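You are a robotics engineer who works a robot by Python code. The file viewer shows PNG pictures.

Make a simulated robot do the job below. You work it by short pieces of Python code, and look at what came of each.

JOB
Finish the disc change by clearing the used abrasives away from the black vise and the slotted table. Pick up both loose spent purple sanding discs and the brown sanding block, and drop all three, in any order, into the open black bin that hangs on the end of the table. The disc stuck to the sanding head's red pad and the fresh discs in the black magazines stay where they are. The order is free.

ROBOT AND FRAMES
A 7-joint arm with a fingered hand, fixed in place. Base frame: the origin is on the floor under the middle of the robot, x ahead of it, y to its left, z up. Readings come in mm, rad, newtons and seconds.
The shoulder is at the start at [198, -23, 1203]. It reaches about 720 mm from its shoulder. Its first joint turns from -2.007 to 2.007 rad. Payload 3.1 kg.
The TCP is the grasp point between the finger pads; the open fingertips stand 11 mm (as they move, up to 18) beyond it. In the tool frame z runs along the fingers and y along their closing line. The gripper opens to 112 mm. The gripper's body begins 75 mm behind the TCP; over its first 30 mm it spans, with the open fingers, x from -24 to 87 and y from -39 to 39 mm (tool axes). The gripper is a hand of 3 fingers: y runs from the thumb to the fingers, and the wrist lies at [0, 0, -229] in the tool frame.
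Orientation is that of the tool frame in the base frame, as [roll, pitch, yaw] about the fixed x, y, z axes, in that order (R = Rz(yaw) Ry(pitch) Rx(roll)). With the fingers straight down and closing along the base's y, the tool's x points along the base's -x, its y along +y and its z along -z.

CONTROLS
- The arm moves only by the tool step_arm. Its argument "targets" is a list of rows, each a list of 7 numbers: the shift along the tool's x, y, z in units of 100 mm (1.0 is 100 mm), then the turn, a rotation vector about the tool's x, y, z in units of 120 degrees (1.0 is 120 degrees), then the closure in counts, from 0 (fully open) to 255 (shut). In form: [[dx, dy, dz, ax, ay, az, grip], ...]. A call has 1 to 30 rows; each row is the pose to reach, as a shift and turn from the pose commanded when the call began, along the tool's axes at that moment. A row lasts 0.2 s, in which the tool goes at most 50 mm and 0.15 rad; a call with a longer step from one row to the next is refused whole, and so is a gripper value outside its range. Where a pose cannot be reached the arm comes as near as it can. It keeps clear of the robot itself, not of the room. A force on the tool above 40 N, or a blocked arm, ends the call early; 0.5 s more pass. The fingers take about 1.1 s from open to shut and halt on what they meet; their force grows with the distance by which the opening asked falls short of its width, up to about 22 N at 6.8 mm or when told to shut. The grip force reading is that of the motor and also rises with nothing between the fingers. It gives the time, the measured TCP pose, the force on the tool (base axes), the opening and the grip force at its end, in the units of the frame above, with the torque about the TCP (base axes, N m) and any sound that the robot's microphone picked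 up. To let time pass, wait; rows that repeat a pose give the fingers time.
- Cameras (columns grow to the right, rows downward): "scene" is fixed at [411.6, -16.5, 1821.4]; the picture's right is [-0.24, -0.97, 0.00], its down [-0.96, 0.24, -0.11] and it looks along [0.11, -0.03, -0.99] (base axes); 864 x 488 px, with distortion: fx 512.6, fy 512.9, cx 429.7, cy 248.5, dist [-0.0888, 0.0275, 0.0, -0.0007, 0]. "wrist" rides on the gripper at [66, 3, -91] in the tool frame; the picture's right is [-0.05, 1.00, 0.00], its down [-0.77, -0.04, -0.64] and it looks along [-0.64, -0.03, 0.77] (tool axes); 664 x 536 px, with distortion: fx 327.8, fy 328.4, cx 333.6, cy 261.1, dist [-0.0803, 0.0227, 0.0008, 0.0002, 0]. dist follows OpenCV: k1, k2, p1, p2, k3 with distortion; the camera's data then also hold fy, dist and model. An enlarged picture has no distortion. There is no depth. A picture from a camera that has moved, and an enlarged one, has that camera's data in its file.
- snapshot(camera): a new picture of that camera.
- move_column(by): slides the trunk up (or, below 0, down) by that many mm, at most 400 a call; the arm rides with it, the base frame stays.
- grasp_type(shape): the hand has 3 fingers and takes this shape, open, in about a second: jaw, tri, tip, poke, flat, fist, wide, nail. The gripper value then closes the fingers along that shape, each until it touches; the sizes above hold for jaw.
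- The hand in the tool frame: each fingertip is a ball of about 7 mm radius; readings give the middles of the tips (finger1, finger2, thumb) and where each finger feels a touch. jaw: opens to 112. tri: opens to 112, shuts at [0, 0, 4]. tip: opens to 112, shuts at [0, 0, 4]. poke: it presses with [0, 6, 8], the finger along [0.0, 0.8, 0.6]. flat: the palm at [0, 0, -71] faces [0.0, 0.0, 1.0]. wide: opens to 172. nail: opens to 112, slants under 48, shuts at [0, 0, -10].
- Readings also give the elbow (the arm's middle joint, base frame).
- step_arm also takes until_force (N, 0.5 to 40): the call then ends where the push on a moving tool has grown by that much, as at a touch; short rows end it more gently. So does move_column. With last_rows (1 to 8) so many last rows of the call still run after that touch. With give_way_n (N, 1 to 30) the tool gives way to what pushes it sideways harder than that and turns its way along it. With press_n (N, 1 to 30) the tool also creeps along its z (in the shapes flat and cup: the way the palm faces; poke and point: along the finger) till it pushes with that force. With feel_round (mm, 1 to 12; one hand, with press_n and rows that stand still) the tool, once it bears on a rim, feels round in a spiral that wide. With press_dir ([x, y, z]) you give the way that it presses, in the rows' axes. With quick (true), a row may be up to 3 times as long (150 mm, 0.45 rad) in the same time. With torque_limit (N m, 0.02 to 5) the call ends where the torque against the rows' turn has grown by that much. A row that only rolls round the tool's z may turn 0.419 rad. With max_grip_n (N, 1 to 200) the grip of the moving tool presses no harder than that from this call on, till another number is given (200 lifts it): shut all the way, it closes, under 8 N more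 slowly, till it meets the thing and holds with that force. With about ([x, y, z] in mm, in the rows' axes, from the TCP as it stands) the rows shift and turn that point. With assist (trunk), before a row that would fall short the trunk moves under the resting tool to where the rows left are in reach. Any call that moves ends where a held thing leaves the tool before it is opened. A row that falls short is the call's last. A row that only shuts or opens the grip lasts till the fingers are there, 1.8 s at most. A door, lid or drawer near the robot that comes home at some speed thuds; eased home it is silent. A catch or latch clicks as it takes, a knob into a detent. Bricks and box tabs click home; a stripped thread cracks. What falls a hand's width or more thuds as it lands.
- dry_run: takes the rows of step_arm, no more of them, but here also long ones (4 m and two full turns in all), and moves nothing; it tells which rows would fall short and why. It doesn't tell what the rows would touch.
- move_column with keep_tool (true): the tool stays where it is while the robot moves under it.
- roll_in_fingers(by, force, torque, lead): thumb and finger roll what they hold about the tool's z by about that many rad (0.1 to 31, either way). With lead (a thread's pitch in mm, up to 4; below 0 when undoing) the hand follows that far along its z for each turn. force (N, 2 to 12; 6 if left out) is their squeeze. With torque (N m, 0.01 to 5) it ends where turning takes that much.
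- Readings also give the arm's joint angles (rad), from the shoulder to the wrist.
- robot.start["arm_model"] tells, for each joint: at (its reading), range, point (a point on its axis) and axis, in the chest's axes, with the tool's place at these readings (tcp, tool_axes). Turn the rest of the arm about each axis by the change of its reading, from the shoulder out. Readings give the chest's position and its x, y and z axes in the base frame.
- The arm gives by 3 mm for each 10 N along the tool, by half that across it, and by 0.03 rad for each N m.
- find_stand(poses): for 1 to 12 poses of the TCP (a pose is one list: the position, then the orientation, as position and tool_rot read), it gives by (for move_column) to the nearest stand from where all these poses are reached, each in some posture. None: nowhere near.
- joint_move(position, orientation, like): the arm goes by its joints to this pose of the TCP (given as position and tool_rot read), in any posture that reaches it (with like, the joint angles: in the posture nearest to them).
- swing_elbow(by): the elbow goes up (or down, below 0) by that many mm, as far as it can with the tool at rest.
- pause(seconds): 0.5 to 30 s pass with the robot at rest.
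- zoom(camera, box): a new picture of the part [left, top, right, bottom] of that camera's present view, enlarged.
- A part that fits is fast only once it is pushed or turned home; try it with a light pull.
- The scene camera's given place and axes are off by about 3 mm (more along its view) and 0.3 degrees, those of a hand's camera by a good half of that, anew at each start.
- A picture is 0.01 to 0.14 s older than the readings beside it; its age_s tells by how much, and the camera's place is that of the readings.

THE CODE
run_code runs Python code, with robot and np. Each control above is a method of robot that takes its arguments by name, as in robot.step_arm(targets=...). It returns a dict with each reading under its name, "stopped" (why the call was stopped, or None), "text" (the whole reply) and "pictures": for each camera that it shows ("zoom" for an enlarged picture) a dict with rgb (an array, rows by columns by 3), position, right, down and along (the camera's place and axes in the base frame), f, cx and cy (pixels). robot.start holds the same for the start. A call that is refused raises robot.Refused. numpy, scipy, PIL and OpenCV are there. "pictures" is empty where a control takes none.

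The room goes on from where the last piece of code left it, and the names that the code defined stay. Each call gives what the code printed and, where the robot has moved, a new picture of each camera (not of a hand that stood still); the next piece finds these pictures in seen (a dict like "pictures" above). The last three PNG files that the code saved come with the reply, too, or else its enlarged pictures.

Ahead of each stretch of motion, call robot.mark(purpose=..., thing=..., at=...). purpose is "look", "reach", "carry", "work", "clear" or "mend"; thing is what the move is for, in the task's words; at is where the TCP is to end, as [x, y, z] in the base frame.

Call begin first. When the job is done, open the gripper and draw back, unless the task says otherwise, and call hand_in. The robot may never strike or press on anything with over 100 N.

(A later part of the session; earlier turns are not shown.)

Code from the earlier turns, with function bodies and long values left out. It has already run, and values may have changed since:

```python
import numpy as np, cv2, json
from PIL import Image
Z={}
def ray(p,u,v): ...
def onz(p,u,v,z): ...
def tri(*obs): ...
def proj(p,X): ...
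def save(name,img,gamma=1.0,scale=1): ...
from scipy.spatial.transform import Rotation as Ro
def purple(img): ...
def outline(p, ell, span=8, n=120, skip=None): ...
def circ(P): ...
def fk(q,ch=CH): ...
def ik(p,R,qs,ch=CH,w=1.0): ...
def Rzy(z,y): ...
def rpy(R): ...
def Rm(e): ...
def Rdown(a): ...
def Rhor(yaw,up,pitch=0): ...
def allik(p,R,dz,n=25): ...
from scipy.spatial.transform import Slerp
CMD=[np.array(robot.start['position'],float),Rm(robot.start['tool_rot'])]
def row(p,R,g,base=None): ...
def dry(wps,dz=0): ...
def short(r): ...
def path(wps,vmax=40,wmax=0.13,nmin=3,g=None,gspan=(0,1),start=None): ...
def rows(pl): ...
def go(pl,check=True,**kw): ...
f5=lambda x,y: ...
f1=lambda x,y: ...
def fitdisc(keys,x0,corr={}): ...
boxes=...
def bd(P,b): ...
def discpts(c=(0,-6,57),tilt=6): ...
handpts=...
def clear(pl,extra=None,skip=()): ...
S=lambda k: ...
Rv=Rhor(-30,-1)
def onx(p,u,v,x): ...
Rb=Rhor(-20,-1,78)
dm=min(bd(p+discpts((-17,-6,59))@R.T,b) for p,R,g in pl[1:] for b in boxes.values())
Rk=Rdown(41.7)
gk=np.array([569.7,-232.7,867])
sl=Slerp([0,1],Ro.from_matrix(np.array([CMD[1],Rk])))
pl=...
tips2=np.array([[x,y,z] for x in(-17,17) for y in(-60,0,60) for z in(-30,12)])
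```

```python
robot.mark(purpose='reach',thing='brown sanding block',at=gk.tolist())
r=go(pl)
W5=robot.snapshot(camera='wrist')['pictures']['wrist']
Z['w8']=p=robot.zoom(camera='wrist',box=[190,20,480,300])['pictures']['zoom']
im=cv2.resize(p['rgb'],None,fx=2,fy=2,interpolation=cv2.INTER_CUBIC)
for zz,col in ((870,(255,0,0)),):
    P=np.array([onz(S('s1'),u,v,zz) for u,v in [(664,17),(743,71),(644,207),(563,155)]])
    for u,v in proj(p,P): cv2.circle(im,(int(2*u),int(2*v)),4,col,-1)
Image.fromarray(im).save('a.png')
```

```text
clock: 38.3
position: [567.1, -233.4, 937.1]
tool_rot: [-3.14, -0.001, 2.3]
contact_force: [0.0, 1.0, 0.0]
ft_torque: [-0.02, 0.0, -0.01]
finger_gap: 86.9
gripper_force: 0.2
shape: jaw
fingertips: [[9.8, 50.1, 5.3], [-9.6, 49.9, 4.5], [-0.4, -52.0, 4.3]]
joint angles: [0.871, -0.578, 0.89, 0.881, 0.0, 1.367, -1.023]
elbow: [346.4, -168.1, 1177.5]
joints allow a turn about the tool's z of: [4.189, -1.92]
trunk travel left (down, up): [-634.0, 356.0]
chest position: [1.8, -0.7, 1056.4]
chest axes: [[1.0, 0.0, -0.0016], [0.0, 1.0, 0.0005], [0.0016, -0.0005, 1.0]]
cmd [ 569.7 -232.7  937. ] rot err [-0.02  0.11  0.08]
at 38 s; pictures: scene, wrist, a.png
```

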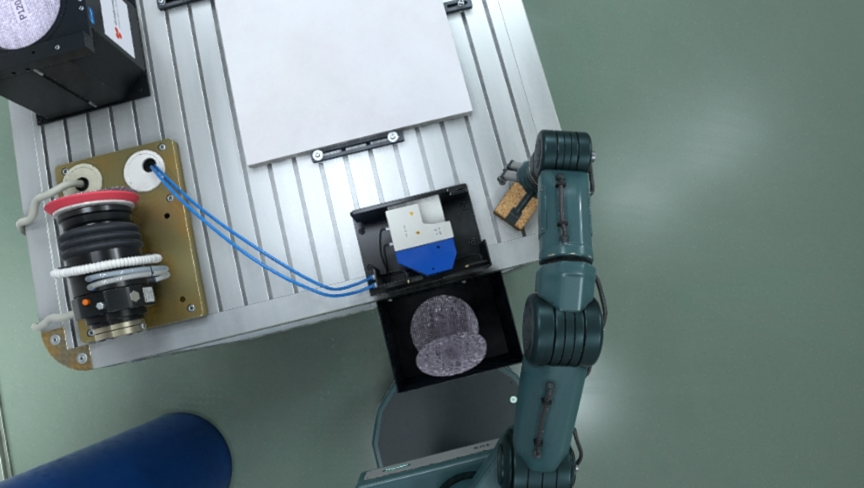

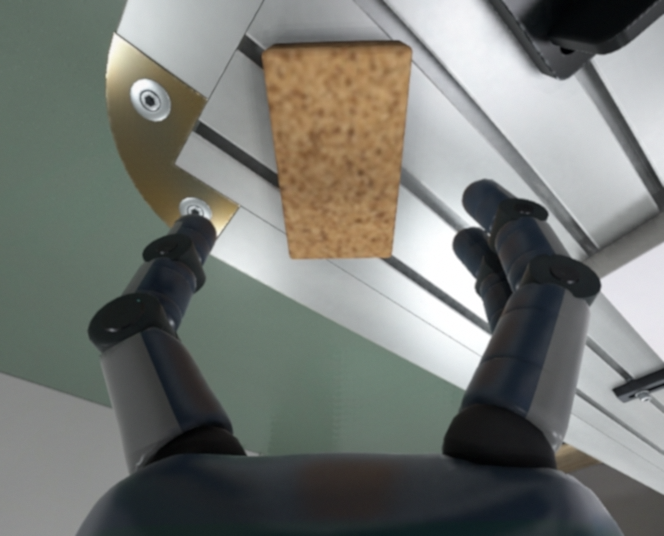

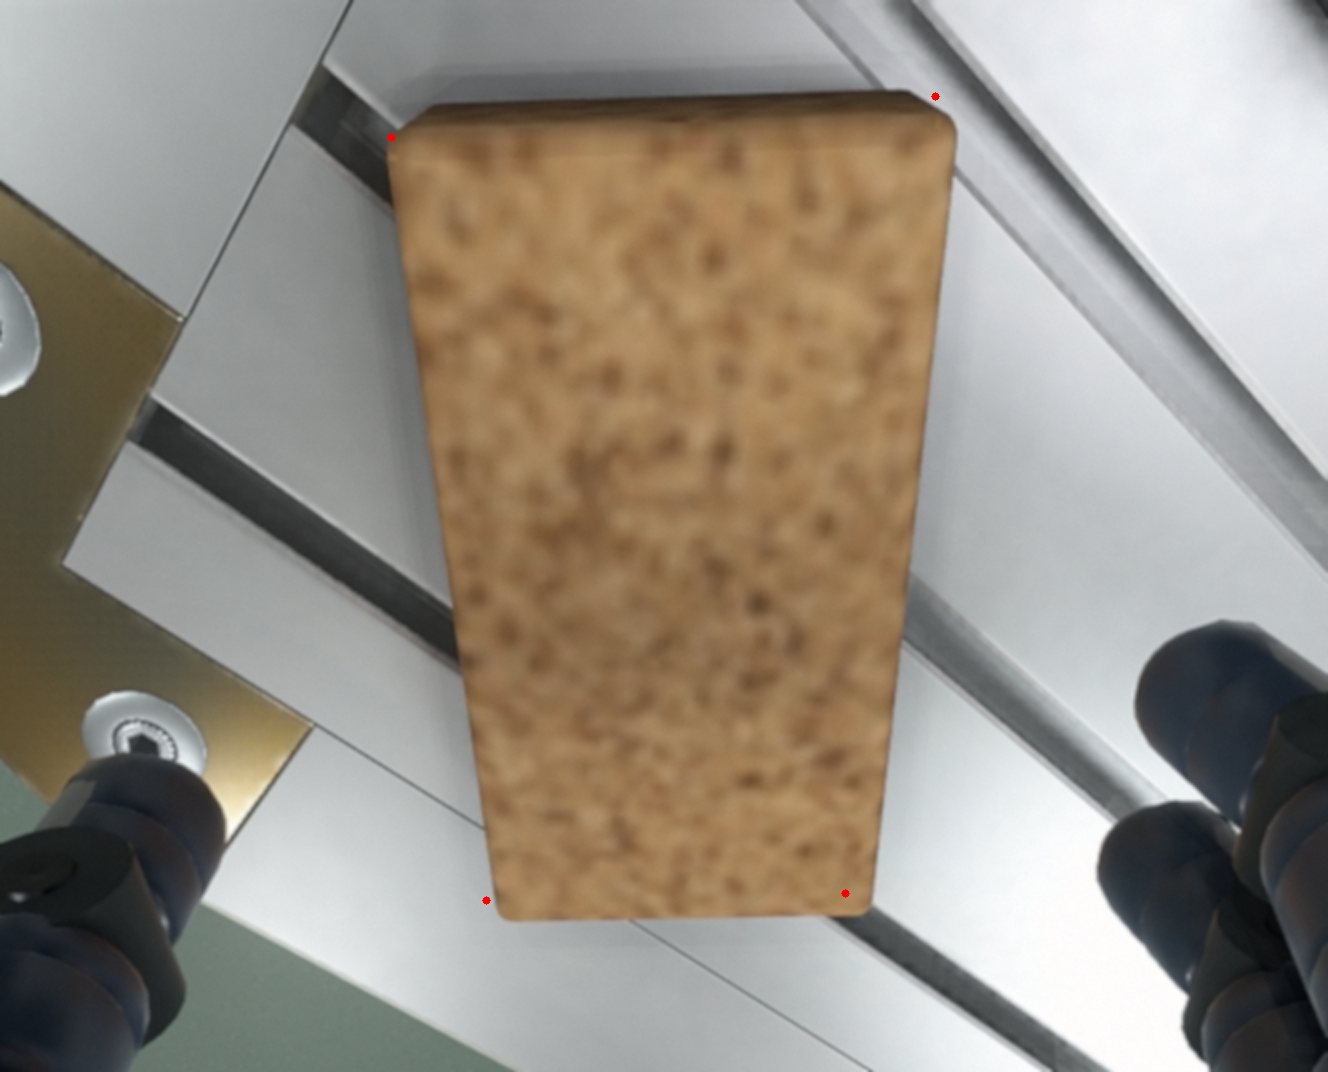

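```python
p=Z['w8'];cs=[(386,130),(960,114),(871,914),(498,921)]
print(tri((p,871/2,914/2),(Z['w1'],149,402)),tri((p,498/2,921/2),(Z['w1'],59,352)))
for zz in (870,874,878):
    P=np.array([onz(p,u/2,v/2,zz) for u,v in cs]);print(zz,P.mean(0),[round(np.linalg.norm(P[i]-P[i-1]),1) for i in range(4)],np.degrees(np.arctan2(*(P[1]-P[0]+P[2]-P[3])[1::-1])))
print('bottom',onz(p,430/2,104/2,849),onz(p,910/2,90/2,849),'top',onz(p,386/2,130/2,874),onz(p,960/2,114/2,874))
print('screw',tri((W5,150,100),(Z['w3'],82,403)))
```

```text
(array([ 631.3, -255.8,  870.5]), [2.2, 2.2]) (array([ 590.1, -306.3,  858.7]), [0.6, 0.6])
870 [ 573.74 -234.37  870.  ] [np.float64(112.5), np.float64(63.1), np.float64(112.4), np.float64(63.2)] 40.51448810139472
874 [ 572.54 -233.01  874.  ] [np.float64(109.6), np.float64(61.5), np.float64(109.6), np.float64(61.6)] 40.51448810139473
878 [ 571.34 -231.66  878.  ] [np.float64(106.8), np.float64(59.9), np.float64(106.8), np.float64(60.0)] 40.51448810139472
bottom [ 514.2  -210.58  849.  ] [ 559.15 -172.14  849.  ] top [ 513.47 -211.38  874.  ] [ 560.25 -171.43  874.  ]
screw (array([ 475.7, -273.9,  843.9]), [0.1, 0.1])
at 38 s; pictures: none, as the robot has not moved
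```

```python
off=np.array(r['position'])-CMD[0];print(off)
gk=np.array([573,-233.5,867.]);Rk=Rdown(40.6)
robot.mark(purpose='reach',thing='brown sanding block',at=gk.tolist())
r=go(path([(gk-0.6*off,Rk)],vmax=20))
if r['stopped'] is None and np.linalg.norm(np.array(r['position'])-gk)<4:
    r=go([(CMD[0],CMD[1],255)],check=False)
```

```text
[-2.6 -0.7  0.1]
clock: 39.7
position: [572.9, -233.1, 868.3]
tool_rot: [3.14, 0.0, 2.281]
contact_force: [0.4, -0.2, -0.9]
ft_torque: [0.0, -0.05, 0.04]
finger_gap: 86.9
gripper_force: 0.2
shape: jaw
fingertips: [[9.8, 50.1, 5.3], [-9.6, 49.9, 4.5], [-0.4, -52.0, 4.3]]
joint angles: [0.887, -0.599, 1.012, 0.949, 0.002, 1.178, -1.0]
elbow: [361.4, -171.3, 1153.4]
joints allow a turn about the tool's z of: [4.189, -1.92]
trunk travel left (down, up): [-634.0, 356.0]
chest position: [1.9, -0.8, 1056.4]
chest axes: [[1.0, 0.0, -0.0017], [0.0, 1.0, 0.0005], [0.0017, -0.0005, 1.0]]
cmd [ 574.56 -233.08  866.94] rot err [ 0.06 -0.07  0.09]
clock: 41.6
position: [572.8, -233.4, 868.1]
tool_rot: [3.14, 0.0, 2.281]
contact_force: [0.4, -0.7, 0.8]
mean force: [-0.14, -0.03, 0.0]
ft_torque: [0.0, 0.02, -0.03]
finger_gap: 56.7
gripper_force: 22.1
shape: jaw
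fingertips: [[10.3, 33.1, 5.0], [-9.8, 33.1, 3.1], [0.2, -37.6, 3.4]]
touch: [[9.5, 29.0, 5.7], [-10.3, 28.7, 4.1], [0.4, -34.0, 4.1]]
joint angles: [0.887, -0.599, 1.012, 0.948, 0.002, 1.178, -1.0]
elbow: [361.4, -171.3, 1153.4]
joints allow a turn about the tool's z of: [4.189, -1.92]
trunk travel left (down, up): [-634.0, 356.0]
chest position: [1.7, -0.7, 1056.4]
chest axes: [[1.0, 0.0, -0.0015], [0.0, 1.0, 0.0005], [0.0015, -0.0005, 1.0]]
cmd [ 574.56 -233.08  866.94] rot err [ 0.06 -0.07  0.09]
at 42 s; pictures: scene, wrist
```

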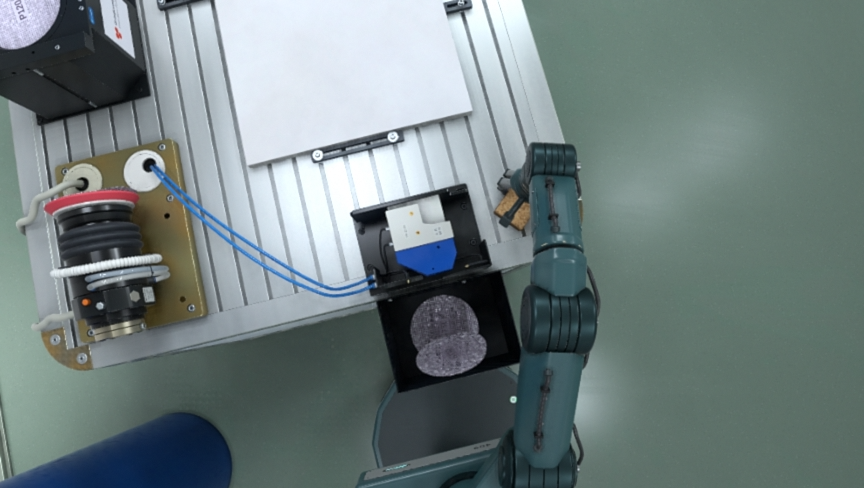

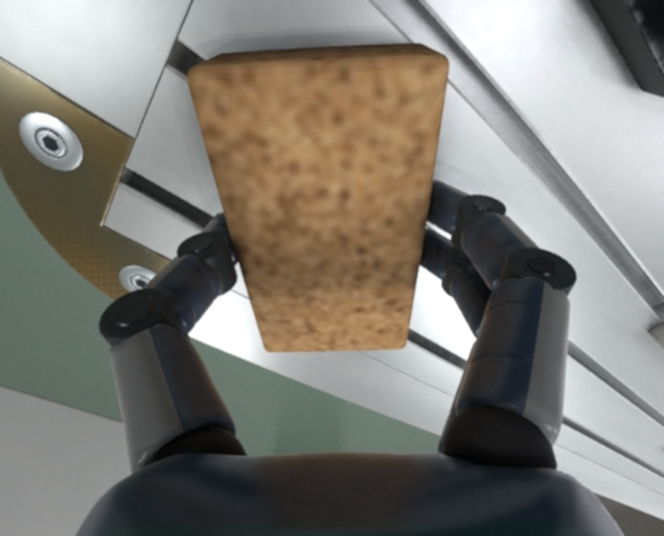

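```python
blk=np.array([[x,y,z] for x in(-56,-28,0,28,56) for y in(-33,0,31) for z in(-9,20)]+[[x,y,z] for x in(-18,18) for y in(-62,62) for z in(-60,-30,0)])
pl=path([([566,-235,925],Rk),([450,-205,970],Rdown(32)),([370,-85,945],Rdown(18)),([364,-45,875],Rdown(15)),([364,-42,808],Rdown(15))],vmax=35)
clear(pl,blk)
dm=min(bd(p+np.r_[blk,handpts]@R.T,b) for p,R,g in pl[2:] for b in boxes.values());print(dm,len(pl))
if dm>12:
    robot.mark(purpose='carry',thing='brown sanding block',at=[364,-42,808])
    r=go(pl)
```

```text
0 [ 574. -234.  875.]  hand:vise 14  obj:table 5
1 [ 572. -235.  900.]  hand:vise 21  obj:table 30
2 [ 563. -235.  930.]  hand:vise 48  obj:vise 37
3 [ 536. -230.  948.]  hand:vise 56  obj:vise 32
4 [ 506. -223.  959.]  hand:vise 58  obj:vise 25
5 [ 475. -215.  967.]  hand:vise 58  obj:vise 16
6 [ 445. -202.  970.]  hand:vise 55  obj:vise 15
7 [ 422. -180.  968.]  hand:vise 48  obj:vise 8
8 [ 402. -154.  964.]  hand:vise 49  obj:vise 7
9 [ 386. -126.  958.]  hand:vise 43  obj:vise 7
10 [373. -97. 950.]  hand:vise 45  obj:vise 19
11 [367. -71. 932.]  hand:vise 41  obj:vise 25
12 [365. -54. 905.]  hand:vise 42  obj:vise 27
13 [364. -45. 873.]  hand:vise 43  obj:binF 15
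14 [364. -43. 841.]  hand:binF 32  obj:binF 13
15 [364. -42. 816.]  hand:binF 28  obj:binF 13
16 [364. -42. 808.]  hand:binF 28  obj:binF 13
6.526369840359166 17
at 42 s; pictures: none, as the robot has not moved
```

```python
pl=path([([567,-237,925],Rk),([440,-222,975],Rdown(32)),([358,-100,955],Rdown(18)),([358,-47,878],Rdown(15)),([359,-42,808],Rdown(15))],vmax=35)
dm=min(bd(p+np.r_[blk,handpts]@R.T,b) for p,R,g in pl[2:] for b in boxes.values());print(dm,len(pl))
if dm>12:
    robot.mark(purpose='carry',thing='brown sanding block',at=[359,-42,808])
    r=go(pl)
```

```text
18.453855958232396 17
clock: 45.5
position: [356.3, -39.3, 808.1]
tool_rot: [3.139, -0.002, 1.835]
contact_force: [-0.5, -0.4, -1.1]
ft_torque: [0.01, -0.02, 0.02]
finger_gap: 55.4
gripper_force: 21.3
shape: jaw
fingertips: [[10.2, 33.0, 3.9], [-9.8, 33.1, 3.1], [-0.2, -37.6, 2.7]]
touch: [[9.6, 28.8, 3.2], [-9.3, 29.0, 4.5], [-0.1, -33.5, 2.8]]
joint angles: [1.155, -1.506, 0.525, 2.274, 0.005, 0.339, 0.084]
elbow: [255.9, -78.0, 1239.8]
joints allow a turn about the tool's z of: [2.967, -2.967]
trunk travel left (down, up): [-634.0, 356.0]
chest position: [1.1, -0.6, 1053.3]
chest axes: [[1.0, 0.0, -0.0008], [0.0, 1.0, -0.0001], [0.0008, 0.0001, 1.0]]
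cmd [359. -42. 808.] rot err [ 0.15 -0.11  0.14]
at 46 s; pictures: scene, wrist
```

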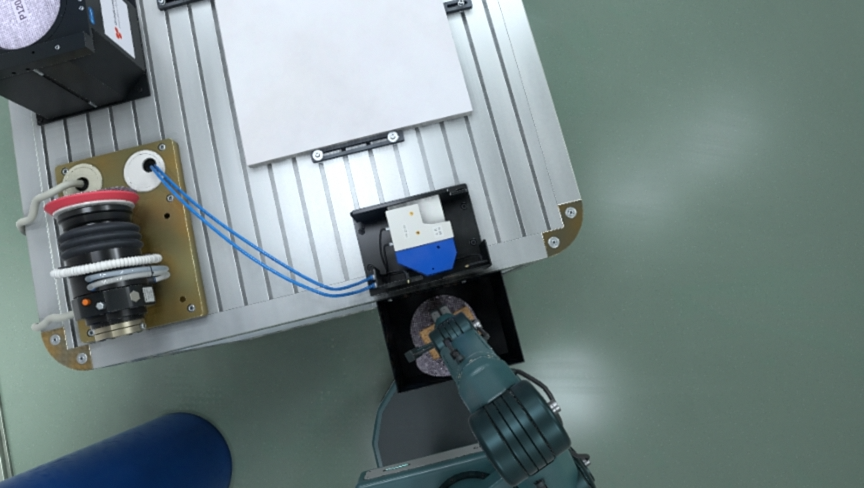

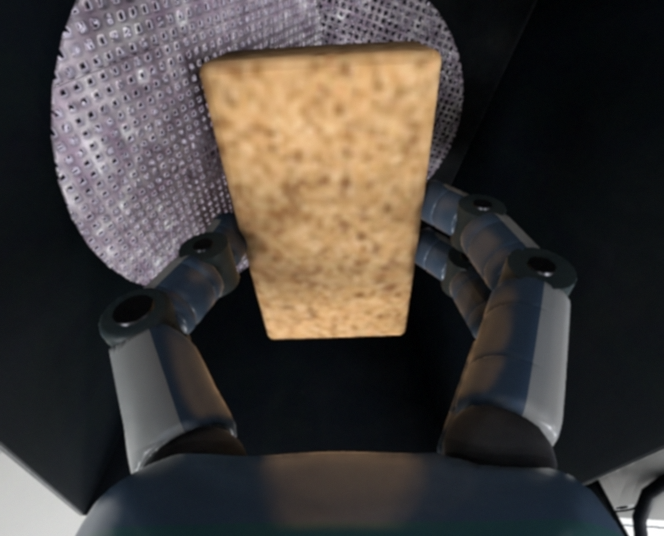

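```python
robot.mark(purpose='clear',thing='brown sanding block',at=[350,110,1060])
r=go([(CMD[0],CMD[1],70)],check=False)
if r['stopped'] is None and r['finger_gap']>70:
    pl=path([([357,-40,905],Rdown(15)),([350,110,1060],Rdown(35))],vmax=40,g=0,gspan=(0.45,1.0))
    r=go(pl)
    z=robot.zoom(camera='scene',box=[350,250,560,410])['pictures']['zoom'];save('a.png',z['rgb'],0.6,1.3)
```

```text
clock: 47.5
position: [358.1, -40.0, 807.0]
tool_rot: [3.139, -0.002, 1.835]
contact_force: [-0.5, -0.1, 0.3]
mean force: [0.33, 0.09, 0.0]
ft_torque: [-0.02, 0.0, 0.01]
finger_gap: 80.5
gripper_force: 0.0
shape: jaw
fingertips: [[9.7, 47.8, 4.8], [-10.2, 47.3, 5.9], [0.4, -49.3, 3.1]]
joint angles: [1.155, -1.501, 0.527, 2.271, 0.005, 0.342, 0.079]
elbow: [255.9, -78.0, 1239.8]
joints allow a turn about the tool's z of: [2.967, -2.967]
trunk travel left (down, up): [-630.0, 360.0]
chest position: [1.0, -0.6, 1053.3]
chest axes: [[1.0, 0.0, -0.0008], [0.0, 1.0, -0.0001], [0.0008, 0.0001, 1.0]]
cmd [359. -42. 808.] rot err [ 0.15 -0.11  0.14]
clock: 50.2
position: [346.8, 107.6, 1060.5]
tool_rot: [3.141, -0.004, 2.183]
contact_force: [0.4, -0.1, -0.1]
ft_torque: [-0.01, 0.01, -0.01]
finger_gap: 112.0
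gripper_force: 0.0
shape: jaw
fingertips: [[10.2, 63.3, 4.3], [-9.2, 63.0, 3.6], [0.4, -63.8, 3.1]]
joint angles: [0.667, -1.501, -0.003, 1.717, 0.003, 1.426, 0.222]
elbow: [193.1, -61.1, 1287.6]
joints allow a turn about the tool's z of: [2.793, -3.142]
trunk travel left (down, up): [-630.0, 360.0]
chest position: [1.0, -0.1, 1053.3]
chest axes: [[1.0, 0.0, -0.0007], [0.0, 1.0, -0.0006], [0.0007, 0.0006, 1.0]]
cmd [ 350.  110. 1060.] rot err [0.21 0.1  0.08]
at 50 s; pictures: scene, wrist, a.png
```

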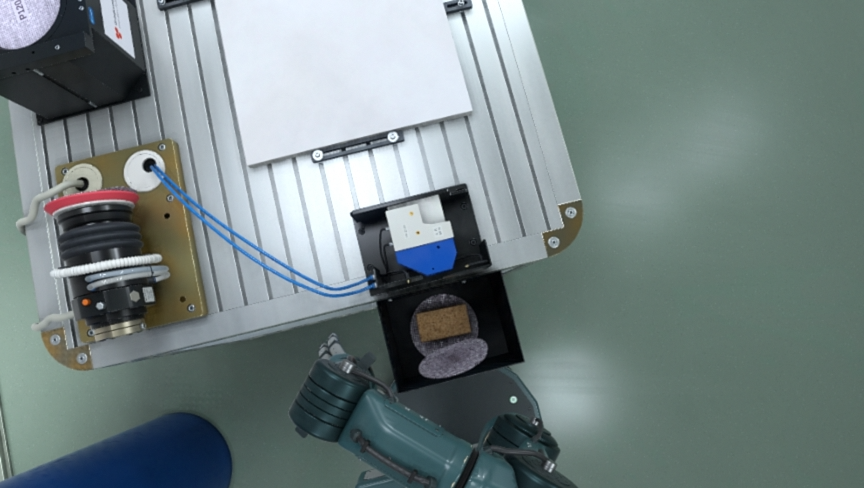

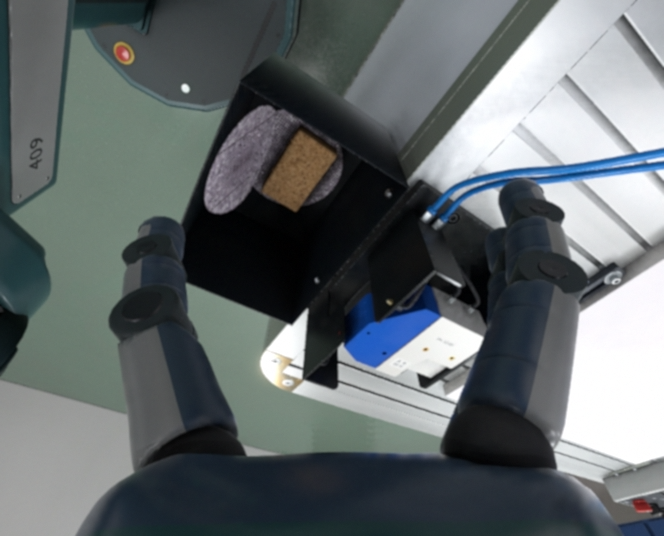

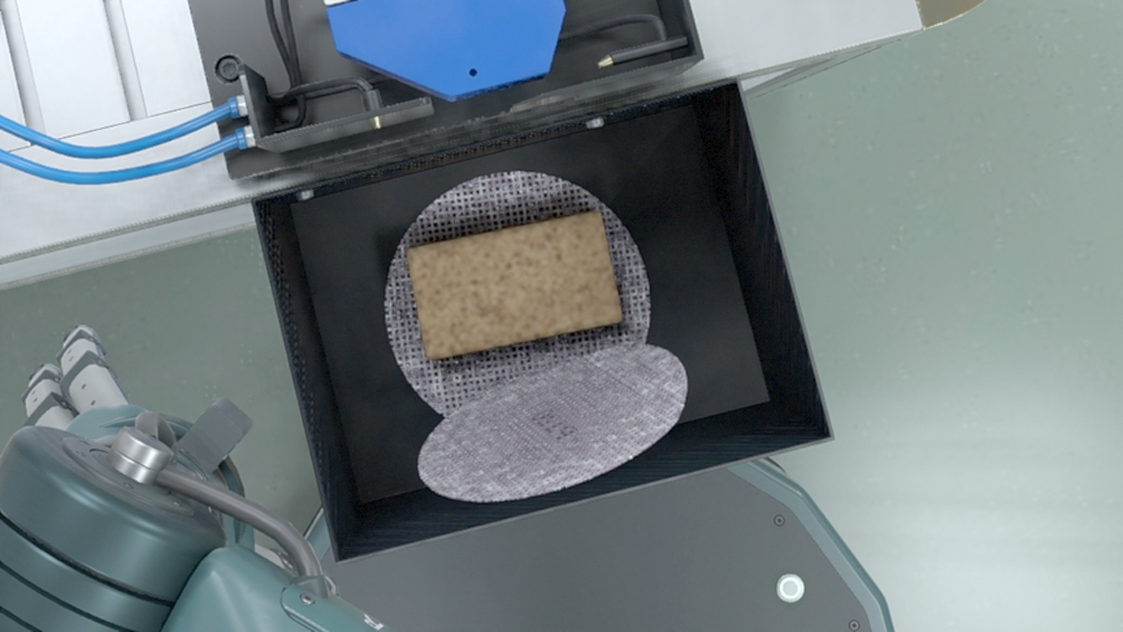

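Request:
hand_in()

```text
Handed in.
```

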